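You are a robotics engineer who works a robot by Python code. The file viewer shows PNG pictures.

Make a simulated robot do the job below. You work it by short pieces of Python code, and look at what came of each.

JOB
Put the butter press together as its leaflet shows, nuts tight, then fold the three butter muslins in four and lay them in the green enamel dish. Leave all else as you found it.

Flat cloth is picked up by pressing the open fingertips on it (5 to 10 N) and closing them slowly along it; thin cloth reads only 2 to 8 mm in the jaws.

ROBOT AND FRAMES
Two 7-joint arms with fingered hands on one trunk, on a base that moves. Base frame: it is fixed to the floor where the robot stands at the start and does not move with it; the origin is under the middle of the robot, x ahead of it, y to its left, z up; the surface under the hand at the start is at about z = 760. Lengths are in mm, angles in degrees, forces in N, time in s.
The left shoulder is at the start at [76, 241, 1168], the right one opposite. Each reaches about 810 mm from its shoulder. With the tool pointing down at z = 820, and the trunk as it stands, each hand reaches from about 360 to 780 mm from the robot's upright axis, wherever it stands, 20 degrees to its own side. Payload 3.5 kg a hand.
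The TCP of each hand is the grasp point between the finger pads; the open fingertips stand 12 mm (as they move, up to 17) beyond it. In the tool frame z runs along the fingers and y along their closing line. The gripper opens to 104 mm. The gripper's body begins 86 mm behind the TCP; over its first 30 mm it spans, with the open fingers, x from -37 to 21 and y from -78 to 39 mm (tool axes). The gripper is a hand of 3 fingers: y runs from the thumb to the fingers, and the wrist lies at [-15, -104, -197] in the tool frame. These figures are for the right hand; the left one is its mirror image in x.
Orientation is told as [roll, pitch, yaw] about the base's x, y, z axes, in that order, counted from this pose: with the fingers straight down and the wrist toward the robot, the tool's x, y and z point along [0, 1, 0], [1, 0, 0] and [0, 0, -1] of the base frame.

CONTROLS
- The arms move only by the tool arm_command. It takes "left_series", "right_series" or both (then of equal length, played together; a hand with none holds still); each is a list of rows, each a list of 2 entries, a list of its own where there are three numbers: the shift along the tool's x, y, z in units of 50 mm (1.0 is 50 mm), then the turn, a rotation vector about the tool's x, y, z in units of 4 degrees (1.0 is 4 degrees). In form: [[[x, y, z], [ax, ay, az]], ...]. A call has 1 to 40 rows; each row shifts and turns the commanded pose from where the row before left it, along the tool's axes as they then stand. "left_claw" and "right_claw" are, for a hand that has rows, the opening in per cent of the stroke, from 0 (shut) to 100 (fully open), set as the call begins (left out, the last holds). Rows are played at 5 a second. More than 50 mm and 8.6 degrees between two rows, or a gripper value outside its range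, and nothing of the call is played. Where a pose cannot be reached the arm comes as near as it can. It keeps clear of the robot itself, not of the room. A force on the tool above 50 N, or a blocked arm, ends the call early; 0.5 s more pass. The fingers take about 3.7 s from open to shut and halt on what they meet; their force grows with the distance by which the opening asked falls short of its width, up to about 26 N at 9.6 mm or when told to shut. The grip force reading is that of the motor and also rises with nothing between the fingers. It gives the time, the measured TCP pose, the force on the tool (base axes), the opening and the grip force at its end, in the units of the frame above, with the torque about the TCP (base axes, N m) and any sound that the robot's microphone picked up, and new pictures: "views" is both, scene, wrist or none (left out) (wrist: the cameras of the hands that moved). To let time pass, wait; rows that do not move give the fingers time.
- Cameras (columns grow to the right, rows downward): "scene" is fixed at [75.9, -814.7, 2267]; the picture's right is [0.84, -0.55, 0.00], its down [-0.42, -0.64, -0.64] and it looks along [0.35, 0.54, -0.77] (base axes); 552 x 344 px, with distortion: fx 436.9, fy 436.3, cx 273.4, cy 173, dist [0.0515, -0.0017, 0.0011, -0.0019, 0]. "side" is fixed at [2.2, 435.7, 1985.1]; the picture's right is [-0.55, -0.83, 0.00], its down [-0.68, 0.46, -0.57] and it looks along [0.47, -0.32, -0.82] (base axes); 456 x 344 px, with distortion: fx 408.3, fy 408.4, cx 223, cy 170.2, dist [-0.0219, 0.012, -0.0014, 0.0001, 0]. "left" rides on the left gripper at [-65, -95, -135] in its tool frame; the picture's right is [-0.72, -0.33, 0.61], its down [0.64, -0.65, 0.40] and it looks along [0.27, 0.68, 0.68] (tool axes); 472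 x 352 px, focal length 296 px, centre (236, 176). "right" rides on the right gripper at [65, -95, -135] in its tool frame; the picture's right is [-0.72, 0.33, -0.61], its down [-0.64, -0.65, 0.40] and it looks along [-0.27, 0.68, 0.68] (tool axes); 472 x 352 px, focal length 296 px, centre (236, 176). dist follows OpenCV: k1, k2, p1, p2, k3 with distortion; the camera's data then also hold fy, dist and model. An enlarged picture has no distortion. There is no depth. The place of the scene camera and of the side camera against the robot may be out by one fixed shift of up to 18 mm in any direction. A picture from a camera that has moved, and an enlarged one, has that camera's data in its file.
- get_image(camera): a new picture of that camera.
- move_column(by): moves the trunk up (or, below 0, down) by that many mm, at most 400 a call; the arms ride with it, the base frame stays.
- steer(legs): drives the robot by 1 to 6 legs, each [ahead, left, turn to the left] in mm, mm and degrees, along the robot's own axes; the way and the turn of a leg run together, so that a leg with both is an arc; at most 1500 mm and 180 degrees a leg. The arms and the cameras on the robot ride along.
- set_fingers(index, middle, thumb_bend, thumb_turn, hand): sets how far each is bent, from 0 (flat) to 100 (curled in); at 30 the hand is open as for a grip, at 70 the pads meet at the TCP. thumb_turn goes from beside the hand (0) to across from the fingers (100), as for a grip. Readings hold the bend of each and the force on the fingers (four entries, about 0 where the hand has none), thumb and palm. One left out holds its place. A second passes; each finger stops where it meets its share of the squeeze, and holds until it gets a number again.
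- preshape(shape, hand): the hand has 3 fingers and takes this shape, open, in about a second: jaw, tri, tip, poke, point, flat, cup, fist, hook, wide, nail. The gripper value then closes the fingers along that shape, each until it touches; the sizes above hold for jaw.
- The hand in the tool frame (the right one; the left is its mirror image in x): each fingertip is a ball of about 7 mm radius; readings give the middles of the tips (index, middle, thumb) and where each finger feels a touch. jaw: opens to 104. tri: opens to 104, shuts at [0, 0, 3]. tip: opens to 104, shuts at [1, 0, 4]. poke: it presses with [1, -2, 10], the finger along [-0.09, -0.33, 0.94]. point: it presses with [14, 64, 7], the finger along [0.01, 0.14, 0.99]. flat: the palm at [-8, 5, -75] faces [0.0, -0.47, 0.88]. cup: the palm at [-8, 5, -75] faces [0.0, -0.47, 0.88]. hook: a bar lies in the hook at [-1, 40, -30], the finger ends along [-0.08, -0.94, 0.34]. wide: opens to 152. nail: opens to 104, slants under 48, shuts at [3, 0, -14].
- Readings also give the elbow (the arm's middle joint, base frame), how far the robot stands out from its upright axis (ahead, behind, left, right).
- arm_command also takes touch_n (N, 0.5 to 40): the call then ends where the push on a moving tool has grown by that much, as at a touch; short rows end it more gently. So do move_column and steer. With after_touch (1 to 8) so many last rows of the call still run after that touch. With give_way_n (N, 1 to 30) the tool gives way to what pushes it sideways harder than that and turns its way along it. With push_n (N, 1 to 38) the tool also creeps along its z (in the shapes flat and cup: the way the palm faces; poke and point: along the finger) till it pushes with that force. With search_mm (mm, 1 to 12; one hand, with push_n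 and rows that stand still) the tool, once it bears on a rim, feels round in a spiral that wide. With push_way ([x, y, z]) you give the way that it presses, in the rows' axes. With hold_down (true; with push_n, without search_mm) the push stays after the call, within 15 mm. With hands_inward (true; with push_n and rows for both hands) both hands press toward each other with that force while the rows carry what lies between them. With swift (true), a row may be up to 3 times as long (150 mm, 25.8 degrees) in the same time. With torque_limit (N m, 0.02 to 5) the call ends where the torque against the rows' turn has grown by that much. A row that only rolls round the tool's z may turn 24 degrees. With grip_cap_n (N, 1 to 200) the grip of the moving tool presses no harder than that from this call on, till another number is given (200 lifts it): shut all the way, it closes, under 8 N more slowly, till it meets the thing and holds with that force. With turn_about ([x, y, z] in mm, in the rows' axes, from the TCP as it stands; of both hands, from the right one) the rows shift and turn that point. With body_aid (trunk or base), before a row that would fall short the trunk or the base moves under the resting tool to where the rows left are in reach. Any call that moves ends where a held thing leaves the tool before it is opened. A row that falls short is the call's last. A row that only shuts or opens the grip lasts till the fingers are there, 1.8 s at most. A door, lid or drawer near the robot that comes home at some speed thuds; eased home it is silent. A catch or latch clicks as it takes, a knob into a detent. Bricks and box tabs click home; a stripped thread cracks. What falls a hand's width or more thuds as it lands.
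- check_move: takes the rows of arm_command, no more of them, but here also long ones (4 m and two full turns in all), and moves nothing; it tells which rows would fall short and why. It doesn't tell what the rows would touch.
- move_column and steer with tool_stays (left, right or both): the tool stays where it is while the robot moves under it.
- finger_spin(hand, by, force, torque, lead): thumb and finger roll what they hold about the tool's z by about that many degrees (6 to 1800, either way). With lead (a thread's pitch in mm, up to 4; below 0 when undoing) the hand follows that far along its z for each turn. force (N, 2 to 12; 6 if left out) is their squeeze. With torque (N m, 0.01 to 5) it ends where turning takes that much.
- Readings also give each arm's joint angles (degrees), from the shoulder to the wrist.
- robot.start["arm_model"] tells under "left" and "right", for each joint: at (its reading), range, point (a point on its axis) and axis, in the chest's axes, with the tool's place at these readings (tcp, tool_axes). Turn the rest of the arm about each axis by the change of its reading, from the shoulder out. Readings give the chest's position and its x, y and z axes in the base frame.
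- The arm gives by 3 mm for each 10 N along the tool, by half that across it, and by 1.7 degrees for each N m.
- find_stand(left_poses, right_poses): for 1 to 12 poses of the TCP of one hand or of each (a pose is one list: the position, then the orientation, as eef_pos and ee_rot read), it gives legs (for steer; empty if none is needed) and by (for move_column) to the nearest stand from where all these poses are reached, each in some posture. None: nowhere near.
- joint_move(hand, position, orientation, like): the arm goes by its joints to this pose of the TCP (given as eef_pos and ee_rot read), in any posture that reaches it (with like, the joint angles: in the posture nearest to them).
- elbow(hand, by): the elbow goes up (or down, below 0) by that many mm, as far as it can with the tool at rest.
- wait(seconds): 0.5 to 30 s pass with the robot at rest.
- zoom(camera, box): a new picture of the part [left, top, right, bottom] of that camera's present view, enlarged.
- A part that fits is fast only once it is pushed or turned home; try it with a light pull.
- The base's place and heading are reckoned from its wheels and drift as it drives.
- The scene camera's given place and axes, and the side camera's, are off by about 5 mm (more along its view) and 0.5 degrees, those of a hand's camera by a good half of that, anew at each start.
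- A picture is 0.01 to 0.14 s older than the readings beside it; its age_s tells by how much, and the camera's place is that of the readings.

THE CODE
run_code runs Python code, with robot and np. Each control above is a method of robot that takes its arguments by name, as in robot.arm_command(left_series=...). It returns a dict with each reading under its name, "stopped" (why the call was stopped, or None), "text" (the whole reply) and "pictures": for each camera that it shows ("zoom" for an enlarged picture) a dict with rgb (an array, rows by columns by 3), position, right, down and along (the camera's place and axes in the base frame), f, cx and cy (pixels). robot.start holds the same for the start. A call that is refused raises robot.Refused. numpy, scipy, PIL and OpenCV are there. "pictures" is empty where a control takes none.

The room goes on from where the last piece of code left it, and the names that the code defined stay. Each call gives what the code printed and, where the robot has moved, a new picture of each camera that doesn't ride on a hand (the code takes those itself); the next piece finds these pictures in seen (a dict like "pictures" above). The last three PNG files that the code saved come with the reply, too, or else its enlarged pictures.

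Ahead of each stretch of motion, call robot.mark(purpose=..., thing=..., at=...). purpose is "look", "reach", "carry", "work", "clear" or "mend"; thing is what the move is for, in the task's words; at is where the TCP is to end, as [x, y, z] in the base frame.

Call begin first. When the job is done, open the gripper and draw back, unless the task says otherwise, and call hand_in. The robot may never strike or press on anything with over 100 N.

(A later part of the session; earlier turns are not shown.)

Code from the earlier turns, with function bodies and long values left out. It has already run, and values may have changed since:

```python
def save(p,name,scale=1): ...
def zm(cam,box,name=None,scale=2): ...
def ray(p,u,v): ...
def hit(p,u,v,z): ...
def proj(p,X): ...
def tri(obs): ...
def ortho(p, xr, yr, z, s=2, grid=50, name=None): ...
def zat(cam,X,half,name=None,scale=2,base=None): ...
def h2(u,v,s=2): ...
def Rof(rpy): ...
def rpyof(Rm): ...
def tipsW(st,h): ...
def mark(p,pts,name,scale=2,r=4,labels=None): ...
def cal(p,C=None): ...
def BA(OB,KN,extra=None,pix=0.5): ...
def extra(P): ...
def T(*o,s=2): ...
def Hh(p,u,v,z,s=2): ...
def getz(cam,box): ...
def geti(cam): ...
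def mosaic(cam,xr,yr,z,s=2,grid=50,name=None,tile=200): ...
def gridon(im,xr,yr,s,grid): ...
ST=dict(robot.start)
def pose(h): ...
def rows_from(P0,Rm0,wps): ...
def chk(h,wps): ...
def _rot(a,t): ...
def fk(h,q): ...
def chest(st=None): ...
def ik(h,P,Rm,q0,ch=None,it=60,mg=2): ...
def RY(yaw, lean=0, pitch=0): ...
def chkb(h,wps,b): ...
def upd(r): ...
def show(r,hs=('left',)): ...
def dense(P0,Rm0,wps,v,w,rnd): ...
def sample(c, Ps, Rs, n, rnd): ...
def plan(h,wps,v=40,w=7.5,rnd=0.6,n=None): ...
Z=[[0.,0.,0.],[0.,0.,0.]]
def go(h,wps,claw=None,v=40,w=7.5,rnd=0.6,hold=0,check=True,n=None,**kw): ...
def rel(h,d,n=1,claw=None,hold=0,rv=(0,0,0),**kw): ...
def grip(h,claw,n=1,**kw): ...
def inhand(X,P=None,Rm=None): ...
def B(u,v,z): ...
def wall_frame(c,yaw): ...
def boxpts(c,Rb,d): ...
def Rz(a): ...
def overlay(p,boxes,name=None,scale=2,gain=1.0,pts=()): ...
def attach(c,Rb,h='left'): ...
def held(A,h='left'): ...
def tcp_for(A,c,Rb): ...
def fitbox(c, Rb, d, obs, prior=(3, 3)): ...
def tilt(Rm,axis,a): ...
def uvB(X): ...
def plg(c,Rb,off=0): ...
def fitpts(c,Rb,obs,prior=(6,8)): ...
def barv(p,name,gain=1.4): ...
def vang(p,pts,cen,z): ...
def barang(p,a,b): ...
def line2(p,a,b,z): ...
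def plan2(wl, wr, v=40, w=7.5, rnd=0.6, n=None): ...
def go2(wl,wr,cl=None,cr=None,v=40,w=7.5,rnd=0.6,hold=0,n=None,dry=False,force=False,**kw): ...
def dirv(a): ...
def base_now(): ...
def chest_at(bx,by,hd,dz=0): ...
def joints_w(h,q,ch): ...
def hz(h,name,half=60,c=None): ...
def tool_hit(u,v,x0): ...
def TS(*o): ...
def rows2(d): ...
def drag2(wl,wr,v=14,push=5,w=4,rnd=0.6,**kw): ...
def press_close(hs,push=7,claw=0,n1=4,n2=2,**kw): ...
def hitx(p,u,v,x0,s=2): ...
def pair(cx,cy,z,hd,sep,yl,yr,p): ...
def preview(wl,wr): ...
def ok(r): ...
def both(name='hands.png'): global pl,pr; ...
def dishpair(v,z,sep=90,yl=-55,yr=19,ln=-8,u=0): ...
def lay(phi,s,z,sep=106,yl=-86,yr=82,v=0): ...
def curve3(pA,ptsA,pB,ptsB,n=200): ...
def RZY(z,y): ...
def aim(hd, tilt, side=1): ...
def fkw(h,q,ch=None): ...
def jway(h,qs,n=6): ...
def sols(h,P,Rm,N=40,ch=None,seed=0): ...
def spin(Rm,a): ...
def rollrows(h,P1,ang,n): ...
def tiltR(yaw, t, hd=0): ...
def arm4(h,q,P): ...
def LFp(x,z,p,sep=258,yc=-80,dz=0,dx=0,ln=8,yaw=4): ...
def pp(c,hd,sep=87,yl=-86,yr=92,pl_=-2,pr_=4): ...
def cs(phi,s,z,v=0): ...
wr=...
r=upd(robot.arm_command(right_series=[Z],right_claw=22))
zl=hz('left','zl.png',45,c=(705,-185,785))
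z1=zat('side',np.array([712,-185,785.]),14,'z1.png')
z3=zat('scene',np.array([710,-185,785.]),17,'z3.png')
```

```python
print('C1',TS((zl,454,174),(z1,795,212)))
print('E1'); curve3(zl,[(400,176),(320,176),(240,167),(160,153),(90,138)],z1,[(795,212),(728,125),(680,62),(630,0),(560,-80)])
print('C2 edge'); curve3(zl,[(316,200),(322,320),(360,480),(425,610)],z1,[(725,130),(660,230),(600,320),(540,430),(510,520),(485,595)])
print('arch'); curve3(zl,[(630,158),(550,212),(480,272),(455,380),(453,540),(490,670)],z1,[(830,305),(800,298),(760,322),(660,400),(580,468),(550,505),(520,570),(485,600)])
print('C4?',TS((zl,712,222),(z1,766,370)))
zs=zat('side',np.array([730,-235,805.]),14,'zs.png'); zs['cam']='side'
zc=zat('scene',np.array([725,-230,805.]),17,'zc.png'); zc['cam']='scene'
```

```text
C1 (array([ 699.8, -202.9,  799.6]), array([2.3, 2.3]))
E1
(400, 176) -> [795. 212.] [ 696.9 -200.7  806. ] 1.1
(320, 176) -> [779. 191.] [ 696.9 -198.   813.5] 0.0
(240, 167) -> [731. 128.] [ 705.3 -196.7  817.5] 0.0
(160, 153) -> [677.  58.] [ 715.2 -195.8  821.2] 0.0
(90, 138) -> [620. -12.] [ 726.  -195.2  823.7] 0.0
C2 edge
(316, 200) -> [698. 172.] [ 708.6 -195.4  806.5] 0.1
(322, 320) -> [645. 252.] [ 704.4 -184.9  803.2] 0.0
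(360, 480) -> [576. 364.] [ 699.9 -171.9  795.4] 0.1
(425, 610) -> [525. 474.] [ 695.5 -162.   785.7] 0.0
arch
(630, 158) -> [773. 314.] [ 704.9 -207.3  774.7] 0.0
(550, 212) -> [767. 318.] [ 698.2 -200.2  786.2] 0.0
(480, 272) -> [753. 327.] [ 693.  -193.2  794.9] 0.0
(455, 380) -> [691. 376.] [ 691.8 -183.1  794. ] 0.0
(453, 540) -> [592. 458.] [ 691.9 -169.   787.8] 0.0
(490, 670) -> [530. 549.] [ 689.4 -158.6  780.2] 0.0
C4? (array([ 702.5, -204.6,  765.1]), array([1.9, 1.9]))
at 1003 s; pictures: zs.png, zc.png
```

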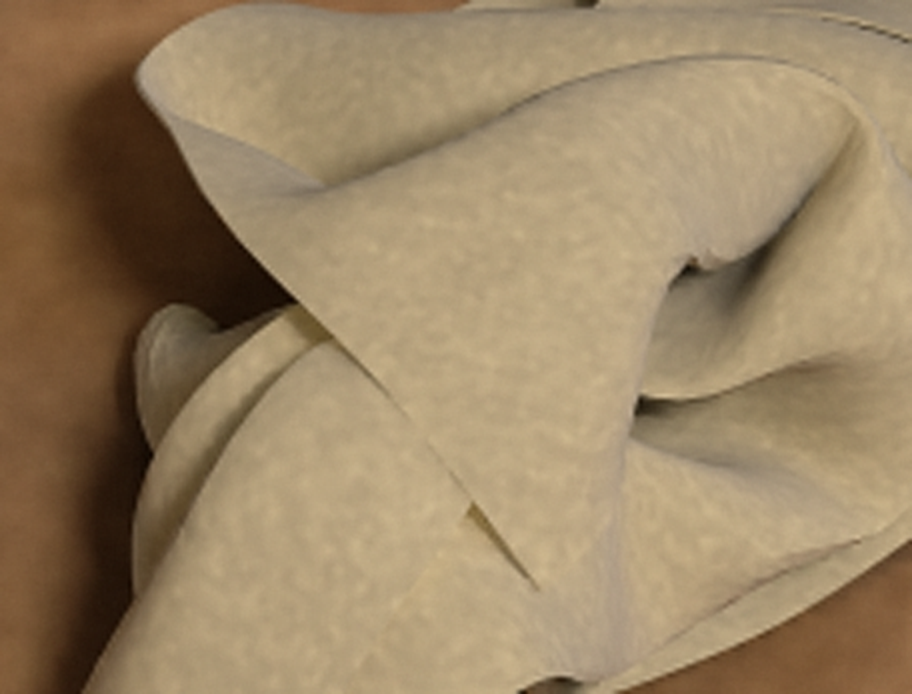

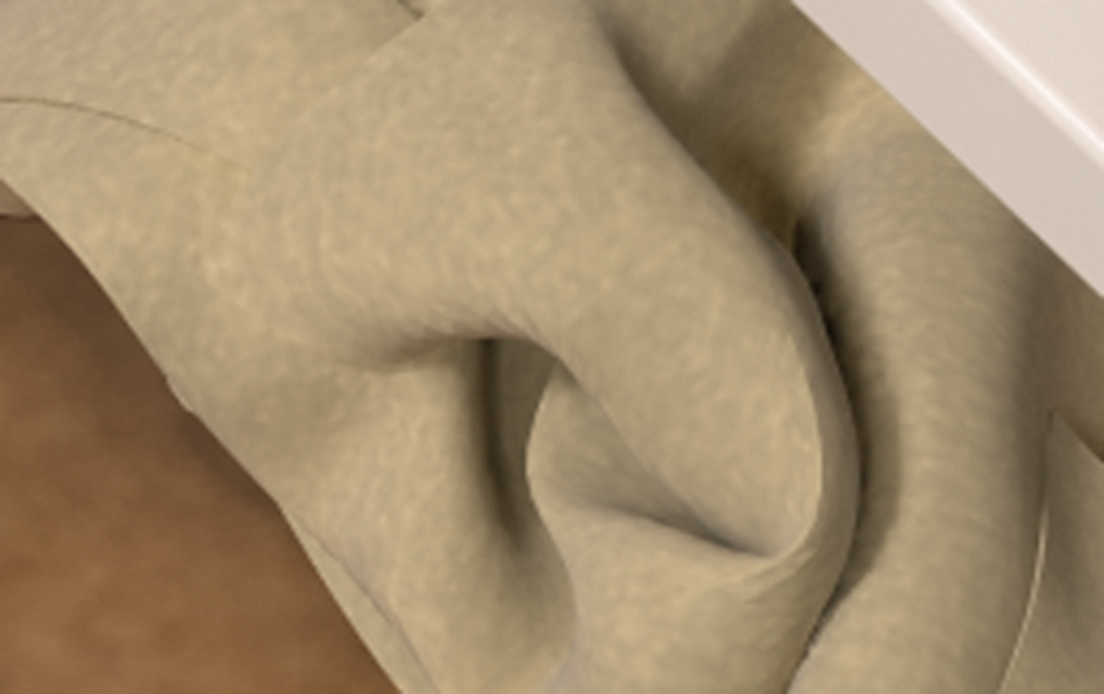

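```python
ch=chest_at(46,-244.4,12.5)
def chain(h,q,poses,ch):
    for P_,R_ in poses:
        q,e,er,el=ik(h,P_,R_,q,ch); J=joints_w(h,q,ch).round(0)
        print(h[0],np.round(P_),q.round(0),'err',round(e),round(er),'elb',J[3].tolist(),'wr',J[5].tolist())
    return q
A=lambda *a: np.array(a,float)
for m,q,el in sols('right',A(490,-110,880),aim(50,55,1),60,ch)[:60:5]: print(round(m),q.round(0),el.round(0))
```

```text
21 [ 17.  -2. -57. 114. 132.  85. -61.] [ 221. -416.  865.]
13 [ 102.   -8. -130.  114. -148.  102.   30.] [ 449. -334. 1155.]
5 [  92.   -1. -122.  114. -159.  107.   19.] [ 457. -367. 1109.]
2 [  85.    3. -116.  114.   14. -110. -170.] [ 455. -387. 1075.]
2 [  85.    3. -116.  114.   14. -110. -170.] [ 455. -387. 1075.]
at 1003 s; pictures: none, as the robot has not moved
```

```python
def uniq(L):
    out=[]
    for m,q,el in L:
        if all(np.abs(q-o[1]).max()>25 for o in out): out.append((m,q,el))
    return out
for name,P,Rm in [('air75',A(500,-130,880),aim(75,55,1)),('air90',A(520,-130,880),aim(90,50,1)),('hang',A(500,-205,1060),RY(15,-20,0)),('far',A(675,-205,912),RY(10,-15,20)),('end1',A(515,-205,780),RY(10,-10,8)),('f2',A(515,-80,895),RY(70,10,0)),('f2end',A(515,40,785),RY(90,20,-10))]:
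    print(name)
    for m,q,el in uniq(sols('right',P,Rm,50,ch))[:6]: print('   ',round(m),q.round(0),el.round(0))
```

```text
air75
    19 [ 47.  29. -77. 125. -13. -74. 135.] [ 371. -545.  945.]
    15 [  1.  -8. -28. 125. -14. -58.  68.] [ 145. -411.  864.]
    3 [ 101.   15. -133.  125.    1.  -80. -169.] [ 477. -454. 1149.]
    3 [  83.   26. -114.  125.   -5.  -80.  169.] [ 459. -512. 1069.]
air90
    24 [ 21.  13. -35. 120.  10. -63.  74.] [ 268. -496.  875.]
    24 [ 43.  32. -61. 120.   8. -58. 107.] [ 361. -560.  943.]
    8 [  9. -15. -14. 120.   8. -68.  38.] [ 179. -374.  871.]
    4 [ 112.   17. -141.  120.   -5.  -56. -168.] [ 475. -469. 1203.]
    3 [  98.   29. -124.  120.   -1.  -55.  169.] [ 470. -525. 1138.]
hang
    14 [  97.   40.  -70.  130. -116.   85.  -88.] [ 455. -578. 1162.]
    14 [ 81.  33. -52. 130.  58. -99.  84.] [ 458. -548. 1096.]
    14 [110.  42. -84. 130.  68. -75.  96.] [ 446. -588. 1210.]
    9 [ 158.   26. -138.  130. -105.   32.  -66.] [ 358. -540. 1389.]
    8 [-50. 139.  74. 130.  72. -60. 102.] [ 423. -588. 1281.]
    7 [  72.   26.  -42.  130. -128.  108. -103.] [ 453. -517. 1053.]
far
    40 [ 48.  22. -43. 104.   6. -71.  59.] [ 388. -510.  951.]
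    40 [ 90.  35. -98. 104.  19. -62. 103.] [ 460. -553. 1112.]
    25 [ 36.   2. -20. 104.  -3. -72.  33.] [ 331. -428.  904.]
    3 [ 32. -20.  -1. 104. -12. -69.   8.] [ 284. -332.  910.]
    2 [  84.   36.  -91.  104. -162.   63.  -82.] [ 455. -555. 1092.]
end1
    28 [ 26.  21. -50. 116.  -7. -78.  63.] [ 292. -525.  889.]
    28 [  83.   28. -116.  116.   13.  -75.  120.] [ 458. -520. 1071.]
    14 [  5.  -9. -21. 116. -18. -70.  22.] [ 165. -405.  864.]
    3 [ 105.   11. -142.  116. -161.   68.  -31.] [ 477. -438. 1167.]
    3 [   1.  -19.  -15.  116.  160.   66. -169.] [ 140. -362.  877.]
f2
    38 [ 78.  15. -79. 101.  47. -69.  25.] [ 460. -450. 1059.]
    27 [ 55.   4. -52. 101.  30. -86.   3.] [ 397. -411.  962.]
    21 [  84.   16.  -86.  101. -130.   64. -151.] [ 468. -451. 1086.]
    16 [ 123.    2. -131.  101. -122.   28. -116.] [ 450. -392. 1265.]
    3 [ 36. -20. -26. 101.   4. -96. -28.] [ 295. -320.  922.]
    2 [  46.   -5.  -40.  101. -160.   92.  170.] [ 354. -375.  933.]
f2end
    6 [ 65. -17. -74.  53.  34. -59. -13.] [ 379. -297. 1011.]
    5 [  85.  -18. -109.   53.   64.  -44.    4.] [ 410. -288. 1083.]
    5 [  63.  -18.  -69.   53. -150.   61.  165.] [ 372. -295. 1003.]
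    2 [  93.  -21. -123.   54. -104.   36. -170.] [ 409. -276. 1114.]
at 1003 s; pictures: none, as the robot has not moved
```

```python
q=ST['left_joint angles']
print('L fold1'); q=chain('left',[90,60,-90,120,40,-80,90],[(A(495,45,1060),RY(0,20,0)),(A(595,45,1003),RY(0,15,12)),(A(675,45,912),RY(0,15,20)),(A(515,45,780),RY(-5,10,-3))],ch)
print('L fold2'); q=chain('left',q,[(A(590,-100,860),RY(-60,-10,0)),(A(642,-222,780),RY(-85,-15,-10)),(A(642,-170,870),RY(-88,-15,-5)),(A(642,-90,905),RY(-90,-18,0)),(A(642,-10,865),RY(-90,-20,5)),(A(642,30,785),RY(-90,-25,5))],ch)
print('Rswitch')
q0=np.array(ST['right_joint angles']); print(q0)
for qt in ([45,35,-60,122,8,-62,105],):
    for t in np.linspace(0,1,9):
        qq=q0+(np.array(qt)-q0)*t; P_,R_=fkw('right',qq); J=joints_w('right',qq,chest()).round(0); print(round(t,2),P_.round(),R_[:,2].round(2),'wr',J[5],'elb',J[3],'cam',(P_+R_@np.array([65,-95,-135])).round())
```

```text
L fold1
l [ 495.   45. 1060.] [103.  63. -79. 117.  85. -63.  52.] err 0 0 elb [173.0, 291.0, 1178.0] wr [391.0, 127.0, 1240.0]
l [ 595.   45. 1003.] [ 96.  52. -84. 106.  59. -50.  58.] err 0 0 elb [225.0, 267.0, 1150.0] wr [452.0, 104.0, 1164.0]
l [675.  45. 912.] [ 83.  40. -86.  86.  38. -33.  66.] err 0 0 elb [265.0, 228.0, 1094.0] wr [509.0, 98.0, 1053.0]
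l [515.  45. 780.] [ 80.  50. -99. 101.  50. -38.  55.] err 0 0 elb [219.0, 259.0, 1084.0] wr [426.0, 103.0, 977.0]
L fold2
l [ 590. -100.  860.] [  98.   24. -108.   86.   87.  -34.  -12.] err 0 0 elb [328.0, 164.0, 1144.0] wr [521.0, -19.0, 1057.0]
l [ 642. -222.  780.] [  82.  -16. -100.   27.  105.  -46.  -66.] err 0 0 elb [355.0, -40.0, 1072.0] wr [596.0, -157.0, 989.0]
l [ 642. -170.  870.] [ 92.   3. -96.  52. 108. -51. -64.] err 0 0 elb [365.0, 60.0, 1119.0] wr [600.0, -85.0, 1072.0]
l [642. -90. 905.] [ 92.  17. -90.  61. 114. -54. -76.] err 0 0 elb [343.0, 132.0, 1124.0] wr [595.0, 14.0, 1097.0]
l [642. -10. 865.] [ 84.  24. -84.  53. 121. -58. -97.] err 0 0 elb [320.0, 162.0, 1090.0] wr [592.0, 111.0, 1046.0]
l [642.  30. 785.] [  75.   22.  -79.   41.  124.  -56. -116.] err 0 0 elb [310.0, 152.0, 1046.0] wr [576.0, 151.0, 961.0]
Rswitch
[ 71.7  21.7 -45.1  58.9 -89.8  92.9 105.2]
0.0 [ 605. -405.  895.] [-0.   0.1 -1. ] wr [ 641. -518. 1085.] elb [ 374. -592. 1045.] cam [ 560. -519. 1024.]
0.12 [ 623. -333.  924.] [ 0.1  0.4 -0.9] wr [ 622. -499. 1073.] elb [ 364. -599. 1031.] cam [ 551. -473. 1005.]
0.25 [ 631. -279.  969.] [ 0.2  0.6 -0.8] wr [ 600. -481. 1060.] elb [ 353. -606. 1017.] cam [ 537. -426. 1002.]
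0.38 [ 635. -251. 1015.] [ 0.3  0.7 -0.6] wr [ 574. -464. 1048.] elb [ 341. -613. 1004.] cam [ 520. -385. 1011.]
0.5 [ 641. -246. 1045.] [ 0.4  0.8 -0.4] wr [ 544. -447. 1036.] elb [ 328. -620.  993.] cam [ 502. -355. 1027.]
0.62 [ 645. -255. 1046.] [ 0.5  0.8 -0.4] wr [ 511. -432. 1026.] elb [ 315. -627.  982.] cam [ 487. -335. 1042.]
0.75 [ 640. -268. 1015.] [ 0.5  0.8 -0.4] wr [ 475. -420. 1018.] elb [ 301. -634.  972.] cam [ 474. -323. 1049.]
0.88 [ 612. -281.  958.] [ 0.4  0.7 -0.5] wr [ 437. -410. 1013.] elb [ 286. -641.  964.] cam [ 460. -316. 1043.]
1.0 [ 552. -294.  891.] [ 0.3  0.7 -0.7] wr [ 398. -404. 1011.] elb [ 271. -648.  957.] cam [ 437. -310. 1025.]
at 1003 s; pictures: none, as the robot has not moved
```

```python
robot.mark(purpose='reach',thing='olive butter muslin',at=[728,-214,824])
wl=[(A(620,-215,872),RY(-25,0,6)),(A(722,-213,862),RY(-5,0,8))]
ok(go('left',wl,claw=40,v=38,hold=1))
both()
zl=hz('left','zl.png',100,c=(730,-220,815))
```

```text
t 1005.4 stopped: None
left pos [721.9, -212.8, 862.0] rot [-0.1, -8.0, -4.9] F [-0.7, 0.2, 0.3] T [0.01, -0.08, 0.01] gap 39.8 gf 0.1 tips [[-5.3, 26.9, 4.5], [10.8, 28.3, 3.8], [0.2, -27.9, 3.2]] ff [0.0, 0.1, 0.1, 0.1, 0.1, 0.0] q [83.1, 15.3, -86.6, 70.6, 34.8, -60.1, 66.4]
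left joints allow a turn about the tool's z of: [70.0, -60.0]
at 1005 s; pictures: scene, side, hands.png, zl.png
```

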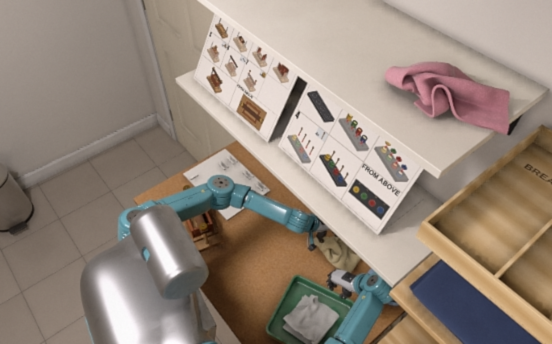

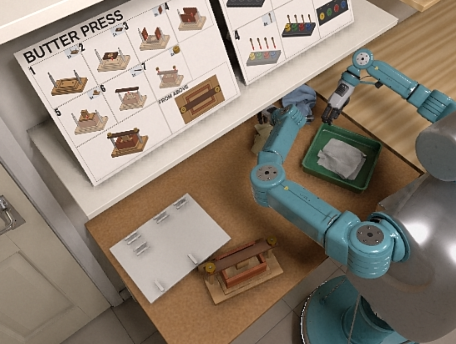

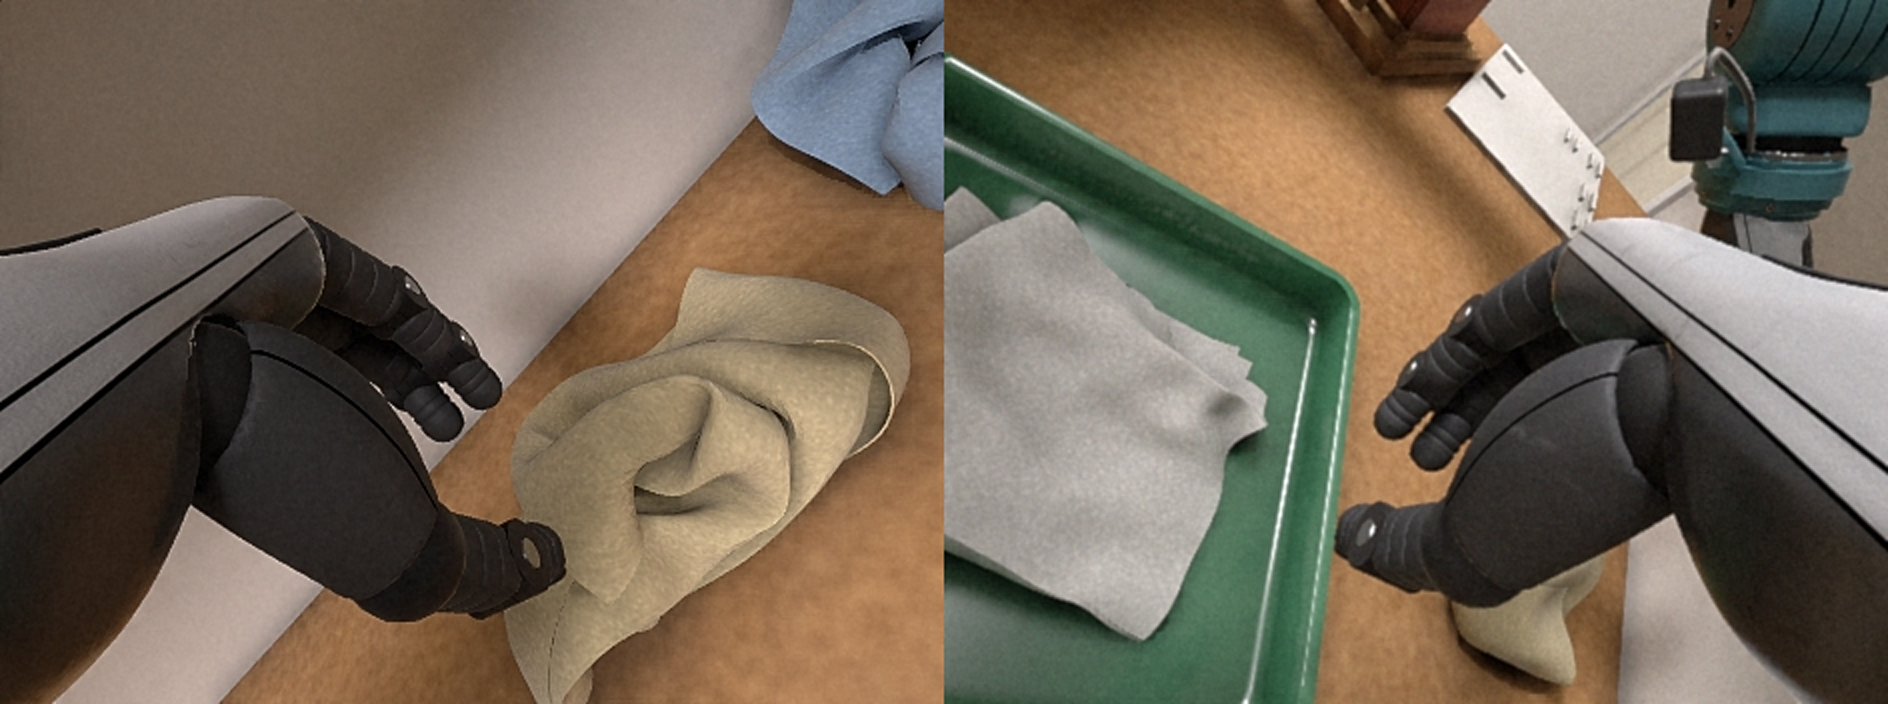

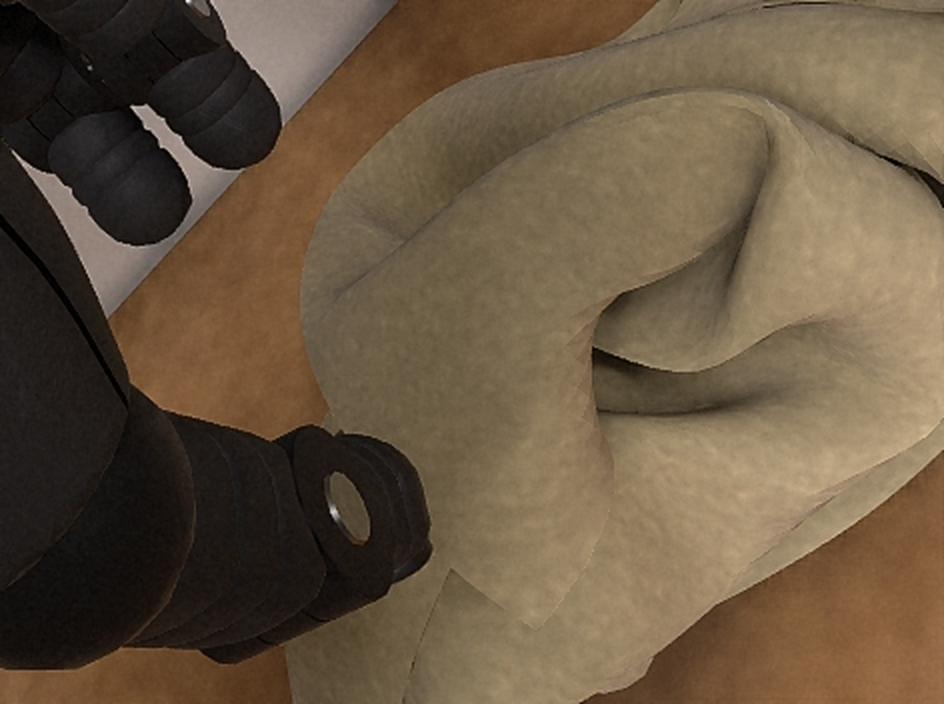

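```python
for a,b in [((405,243),(322,187)),((612,300),(688,258)),((768,125),(855,115)),((450,570),(470,503)),((532,630),(538,588)),((596,412),(636,415))]:
    print(TS((zl,*a),(zs,*b)))
curve3(zl,[(440,210),(500,160),(570,120),(650,95)],zs,[(270,212),(322,187),(420,160),(520,100),(620,65),(720,55),(800,70)])
```

```text
(array([ 762.4, -217.6,  806. ]), array([0., 0.]))
(array([ 721.2, -241.2,  816.7]), array([0.8, 0.8]))
(array([ 728.4, -272.7,  814.7]), array([1.4, 1.4]))
(array([ 708.8, -199.7,  811.3]), array([0.7, 0.7]))
(array([ 699. , -203.2,  803.3]), array([0.5, 0.5]))
(array([ 714.3, -228.3,  805.7]), array([1.3, 1.3]))
(440, 210) -> [783.  67.] [ 709.  -239.6  865.6] 0.0
(500, 160) -> [509. 106.] [ 755.3 -240.   813.5] 0.0
(570, 120) -> [530.  97.] [ 764.1 -251.3  799.5] 0.0
(650, 95) -> [470. 130.] [ 786.9 -263.   763.4] 0.0
at 1005 s; pictures: none, as the robot has not moved
```

```python
Rm=RY(-5,0,4)
ok(go('left',[(A(733,-215,838),Rm),(A(734,-215,818),Rm)],v=16))
r=upd(robot.arm_command(left_series=[Z]*8,left_claw=0)); show(r,('left',))
robot.mark(purpose='carry',thing='olive butter muslin',at=[520,-190,1130])
ok(go('left',[(A(728,-212,875),RY(-5,0,8))],v=20,hold=1))
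both()
```

```text
t 1007.1 stopped: None
left pos [733.2, -214.4, 818.2] rot [0.5, -4.0, -4.9] F [-0.5, -0.2, 0.2] T [0.04, -0.06, 0.02] gap 39.8 gf 0.1 tips [[-5.3, 26.9, 4.5], [10.8, 28.3, 3.8], [0.2, -27.9, 3.2]] ff [0.0, 0.1, 0.0, 0.0, 0.0, 0.0] q [80.3, 9.2, -86.3, 56.0, 38.7, -54.4, 59.3]
left joints allow a turn about the tool's z of: [30.0, -40.0]
t 1010.6 stopped: None
left pos [733.2, -214.4, 818.3] rot [0.5, -4.0, -4.9] F [0.0, 0.6, 0.1] T [-0.05, 0.01, -0.04] gap 0.0 gf 25.6 tips [[-6.2, 3.2, 3.8], [11.1, -0.4, 5.5], [-1.4, -8.4, 3.8]] ff [0.1, 0.1, 0.0, 0.0, 0.0, 0.1] q [80.3, 9.2, -86.3, 56.0, 38.7, -54.4, 59.3]
left_mean force: [-0.27, 0.07, 0.19] | right_mean force: [0.2, -0.23, -0.55] | left joints allow a turn about the tool's z of: [30.0, -40.0]
t 1012.1 stopped: None
left pos [728.4, -211.9, 874.8] rot [-0.5, -7.7, -4.9] F [-0.6, 0.7, 0.1] T [-0.04, -0.07, -0.07] gap 0.0 gf 26.4 tips [[-6.2, 3.2, 3.8], [11.1, -0.4, 5.5], [-1.4, -8.4, 3.8]] ff [0.0, 0.0, 0.1, 0.0, 0.0, 0.0] q [84.3, 15.1, -85.6, 69.3, 37.0, -60.0, 64.3]
left joints allow a turn about the tool's z of: [70.0, -60.0]
at 1012 s; pictures: scene, side, hands.png
```

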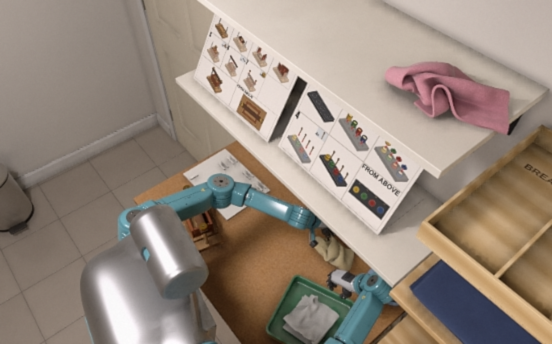

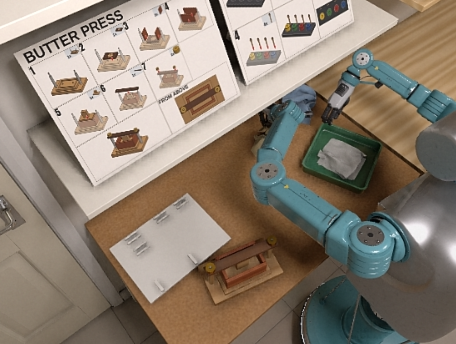

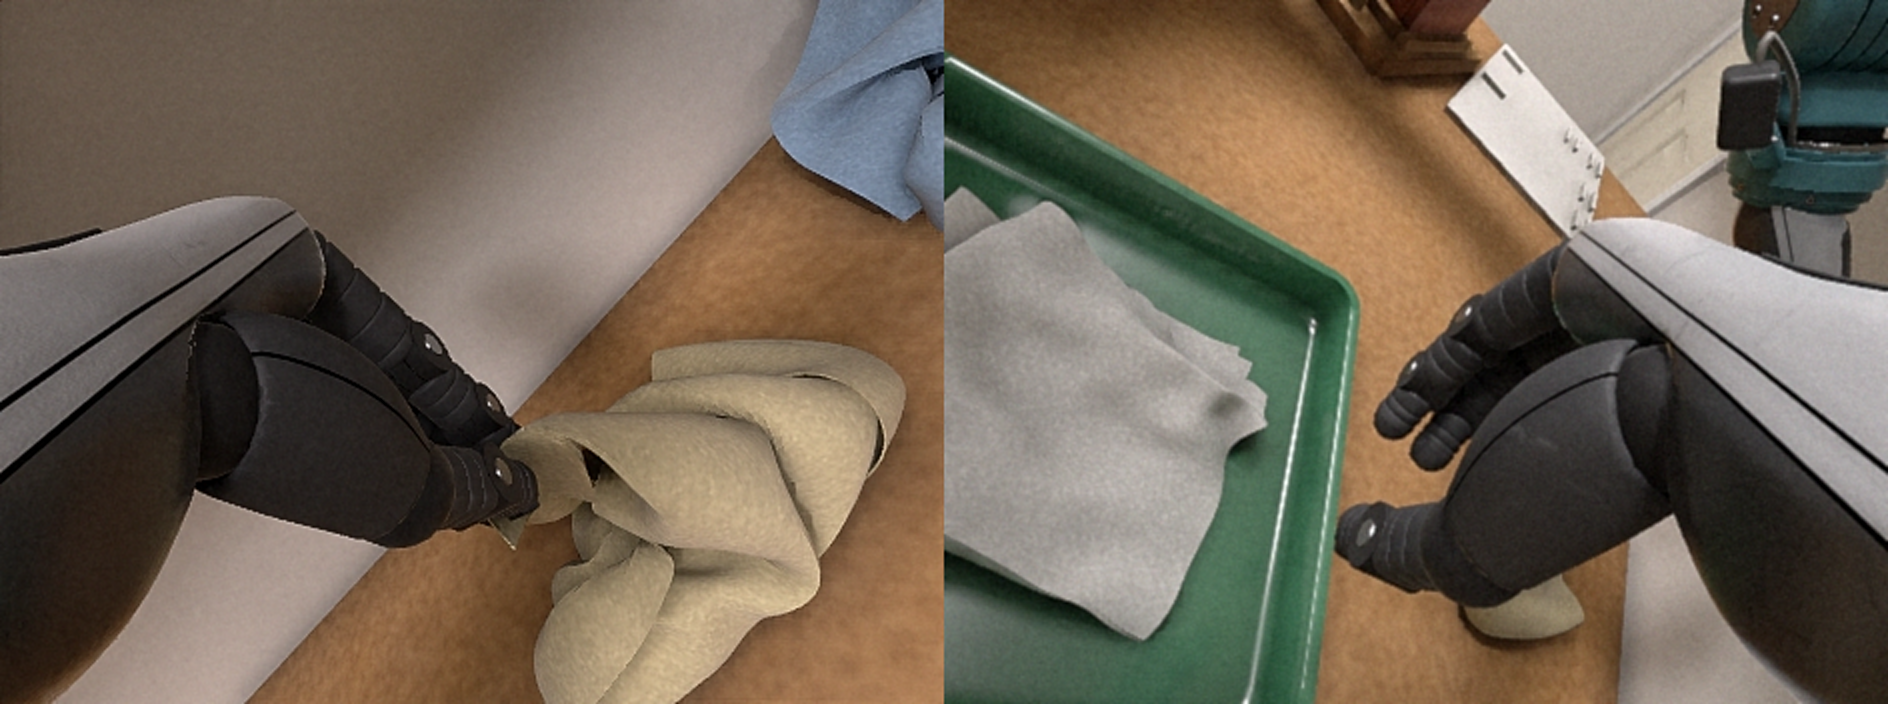

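```python
wl=[(A(665,-160,955),RY(-3,0,20)),(A(575,-150,1045),RY(0,0,28)),(A(500,-175,1135),RY(0,0,22))]
preview(wl,None)
ok(go('left',wl,v=32,hold=3))
both()
zs=zat('side',np.array([500,-175,950.]),95,'zs.png'); zs['cam']='side'
zc=zat('scene',np.array([500,-175,950.]),85,'zc.png'); zc['cam']='scene'
```

```text
left [ 665. -160.  955.] [ 87.  34. -86. 107.  24. -75.  79.] 0.1 0.0 [[400.0, 125.0, 1107.0], [500.0, -136.0, 1105.0]]
left [ 575. -150. 1045.] [ 93.  38. -82. 133.  24. -99.  87.] 0.0 0.0 [[395.0, 143.0, 1139.0], [390.0, -135.0, 1170.0]]
left [ 500. -175. 1135.] [ 112.   29.  -74.  135.   55. -112.   95.] 0.0 0.0 [[406.0, 105.0, 1232.0], [329.0, -160.0, 1279.0]]
t 1015.7 stopped: None
left pos [498.9, -175.0, 1133.8] rot [0.4, -22.3, -0.1] F [-0.4, 0.7, 0.2] T [0.0, 0.0, -0.08] gap 0.0 gf 26.4 tips [[-6.2, 3.2, 3.8], [11.1, -0.4, 5.5], [-1.4, -8.4, 3.8]] ff [0.0, 0.0, 0.0, 0.0, 0.0, 0.0] q [115.9, 29.9, -77.2, 135.7, 56.4, -110.0, 97.1]
left_mean force: [-0.68, 0.9, -0.04] | right_mean force: [0.56, 0.3, -0.05] | left joints allow a turn about the tool's z of: [260.0, -120.0]
at 1019 s; pictures: scene, side, hands.png, zs.png, zc.png
```

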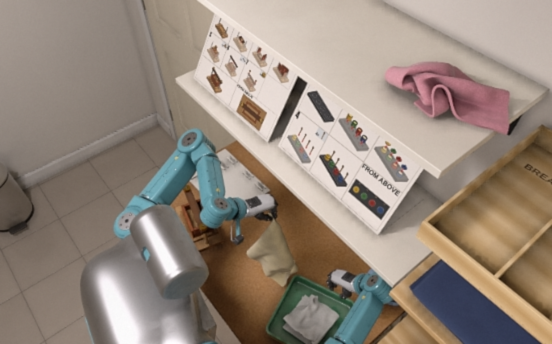

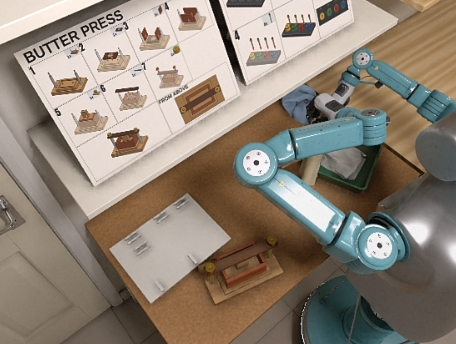

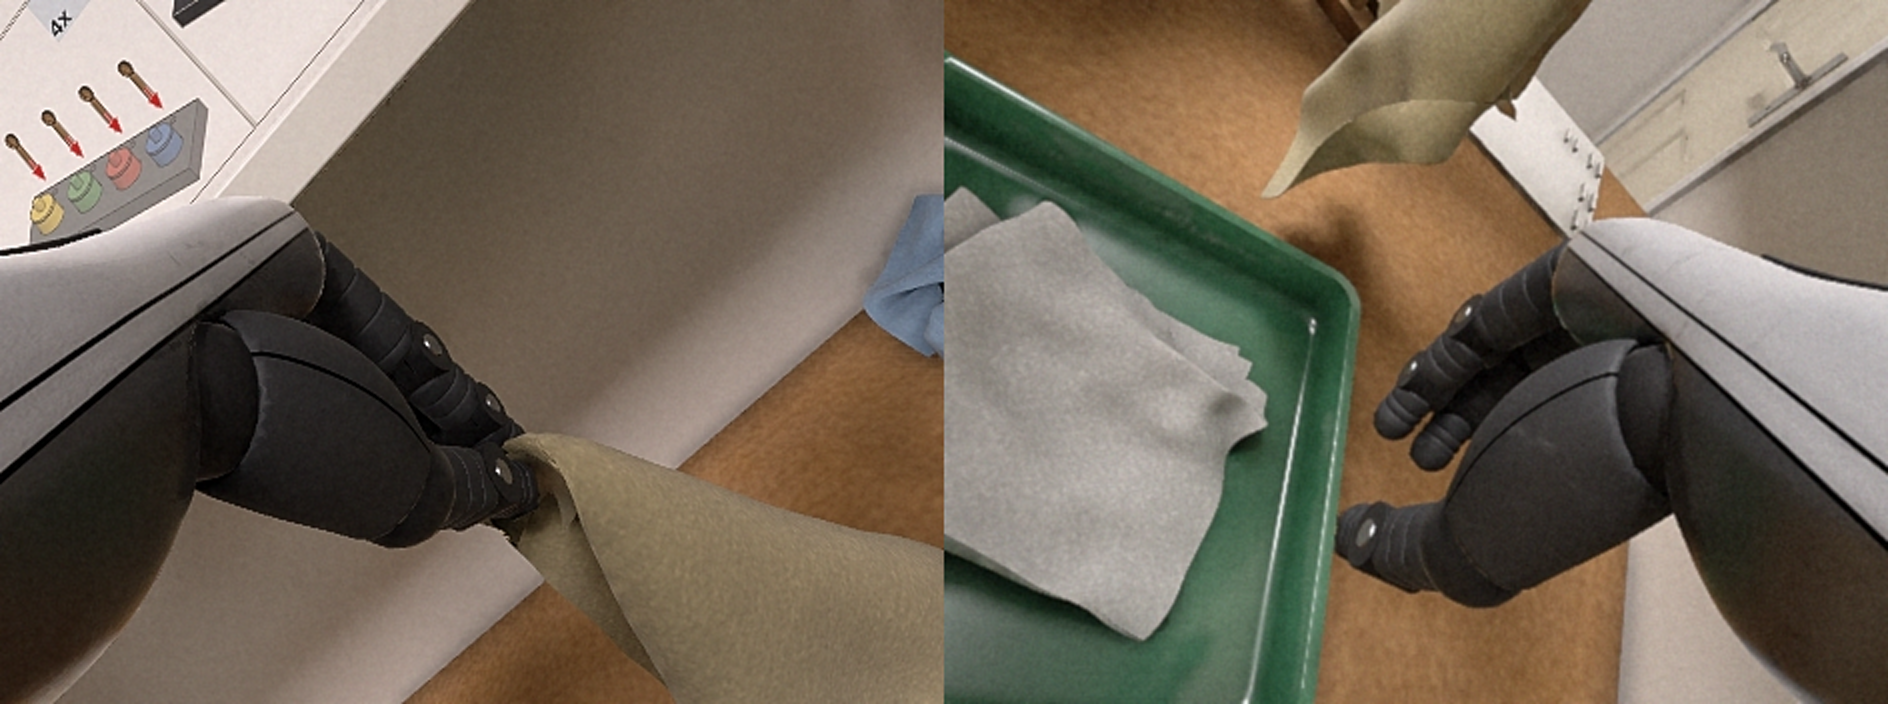

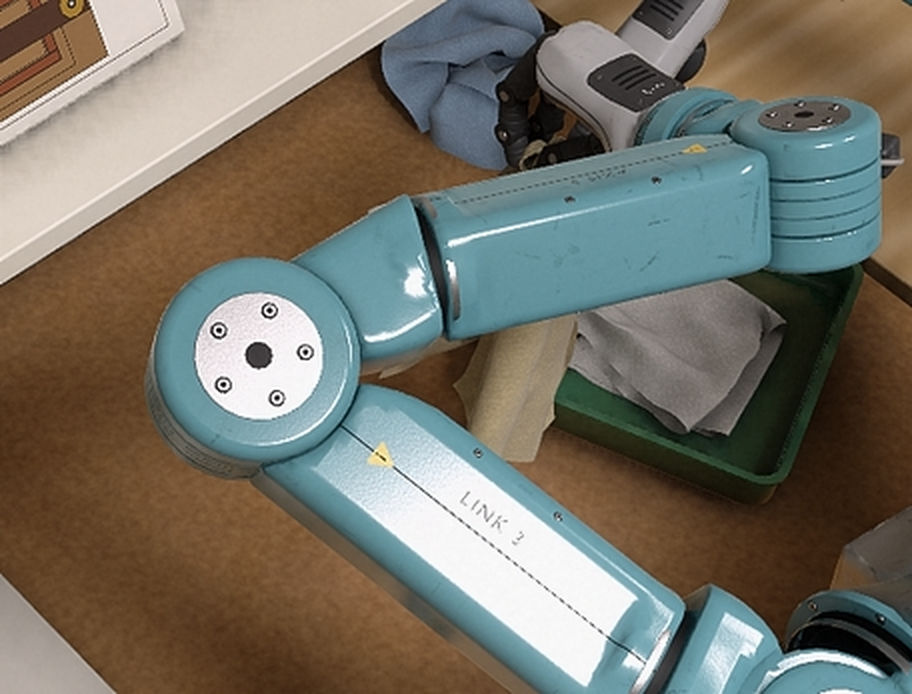

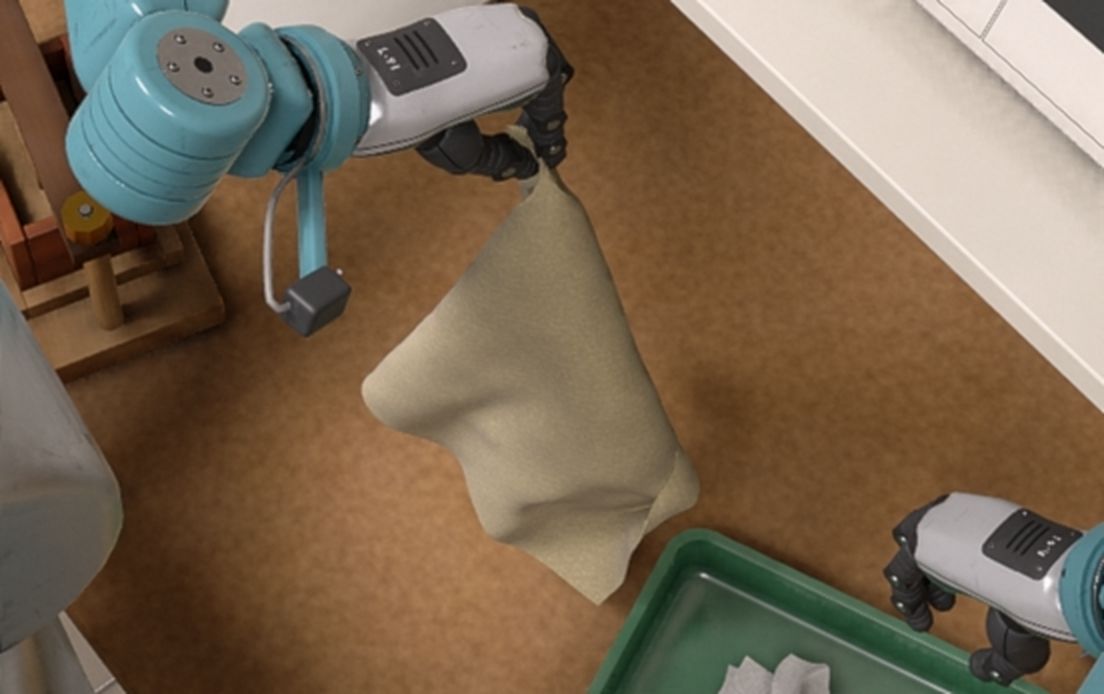

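```python
robot.mark(purpose='carry',thing='olive butter muslin',at=[466,-60,1134])
r=upd(robot.steer(legs=[[0,0,15]])); show(r,('left','right')); print(base_now())
P=A(545,-215,905); Rm=aim(100,50,1)
q,e,er,el=ik('right',P,Rm,[45,35,-60,122,8,-62,105]); print(q.round(0),e,er,el)
q0=np.array(ST['right_joint angles'])
for t in np.linspace(0,1,9):
    qq=q0+(q-q0)*t; P_,R_=fkw('right',qq); J=joints_w('right',qq,chest()).round(0); print(round(t,2),P_.round(),R_[:,2].round(2),'wr',J[5],'elb',J[3],'cam',(P_+R_@np.array([65,-95,-135])).round())
both()
zs=zat('side',np.array([466,-60,930.]),80,'zs.png'); zs['cam']='side'
zc=zat('scene',np.array([466,-60,930.]),70,'zc.png'); zc['cam']='scene'
```

```text
t 1020.9 stopped: None
left pos [465.9, -61.3, 1133.8] rot [0.3, -22.3, 14.7] F [-0.9, 0.7, 0.2] T [-0.02, -0.05, -0.13] gap 0.0 gf 26.0 tips [[-6.2, 3.2, 3.8], [11.3, 0.0, 3.9], [-1.4, -8.4, 3.8]] ff [0.0, 0.0, 0.1, 0.0, 0.0, 0.0] q [115.8, 29.9, -77.1, 135.7, 56.3, -109.9, 97.1]
right pos [627.4, -255.7, 894.9] rot [0.1, -3.8, 115.2] F [-0.3, -0.2, -0.2] T [0.05, -0.02, -0.02] gap 23.2 gf 0.1 tips [[6.3, 18.9, 3.7], [-10.9, 18.5, 4.0], [0.0, -19.8, 4.0]] ff [0.0, 0.0, 0.0, 0.1, 0.1, 0.0] q [71.7, 21.7, -45.2, 58.8, -89.9, 92.8, 105.2]

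[  45.1 -243.    12.8]
[ 50.  52. -61. 121.  36. -38.  92.] 0.02942753692820635 0.0064191572788839316 [ 363.1 -650.3 1016. ]
0.0 [ 628. -256.  895.] [-0.   0.1 -1. ] wr [ 692. -356. 1085.] elb [ 452. -496. 1045.] cam [ 613. -377. 1023.]
0.12 [ 624. -200.  930.] [ 0.   0.4 -0.9] wr [ 674. -361. 1078.] elb [ 445. -516. 1036.] cam [ 597. -355. 1011.]
0.25 [ 617. -163.  979.] [ 0.   0.6 -0.8] wr [ 653. -365. 1069.] elb [ 436. -537. 1028.] cam [ 575. -332. 1012.]
0.38 [ 614. -147. 1027.] [ 0.1  0.8 -0.6] wr [ 629. -368. 1060.] elb [ 426. -557. 1021.] cam [ 551. -313. 1024.]
0.5 [ 620. -149. 1057.] [ 0.1  0.9 -0.4] wr [ 602. -371. 1051.] elb [ 415. -577. 1016.] cam [ 530. -300. 1040.]
0.62 [ 629. -160. 1060.] [ 0.1  0.9 -0.4] wr [ 572. -375. 1041.] elb [ 403. -596. 1013.] cam [ 513. -294. 1055.]
0.75 [ 629. -174. 1029.] [ 0.1  0.9 -0.4] wr [ 540. -380. 1032.] elb [ 390. -615. 1012.] cam [ 500. -291. 1063.]
0.88 [ 605. -191.  972.] [ 0.1  0.8 -0.5] wr [ 506. -385. 1025.] elb [ 377. -633. 1013.] cam [ 485. -291. 1058.]
1.0 [ 545. -215.  905.] [-0.1  0.8 -0.6] wr [ 470. -392. 1020.] elb [ 363. -650. 1016.] cam [ 462. -292. 1042.]
at 1024 s; pictures: scene, side, hands.png, zs.png, zc.png
```

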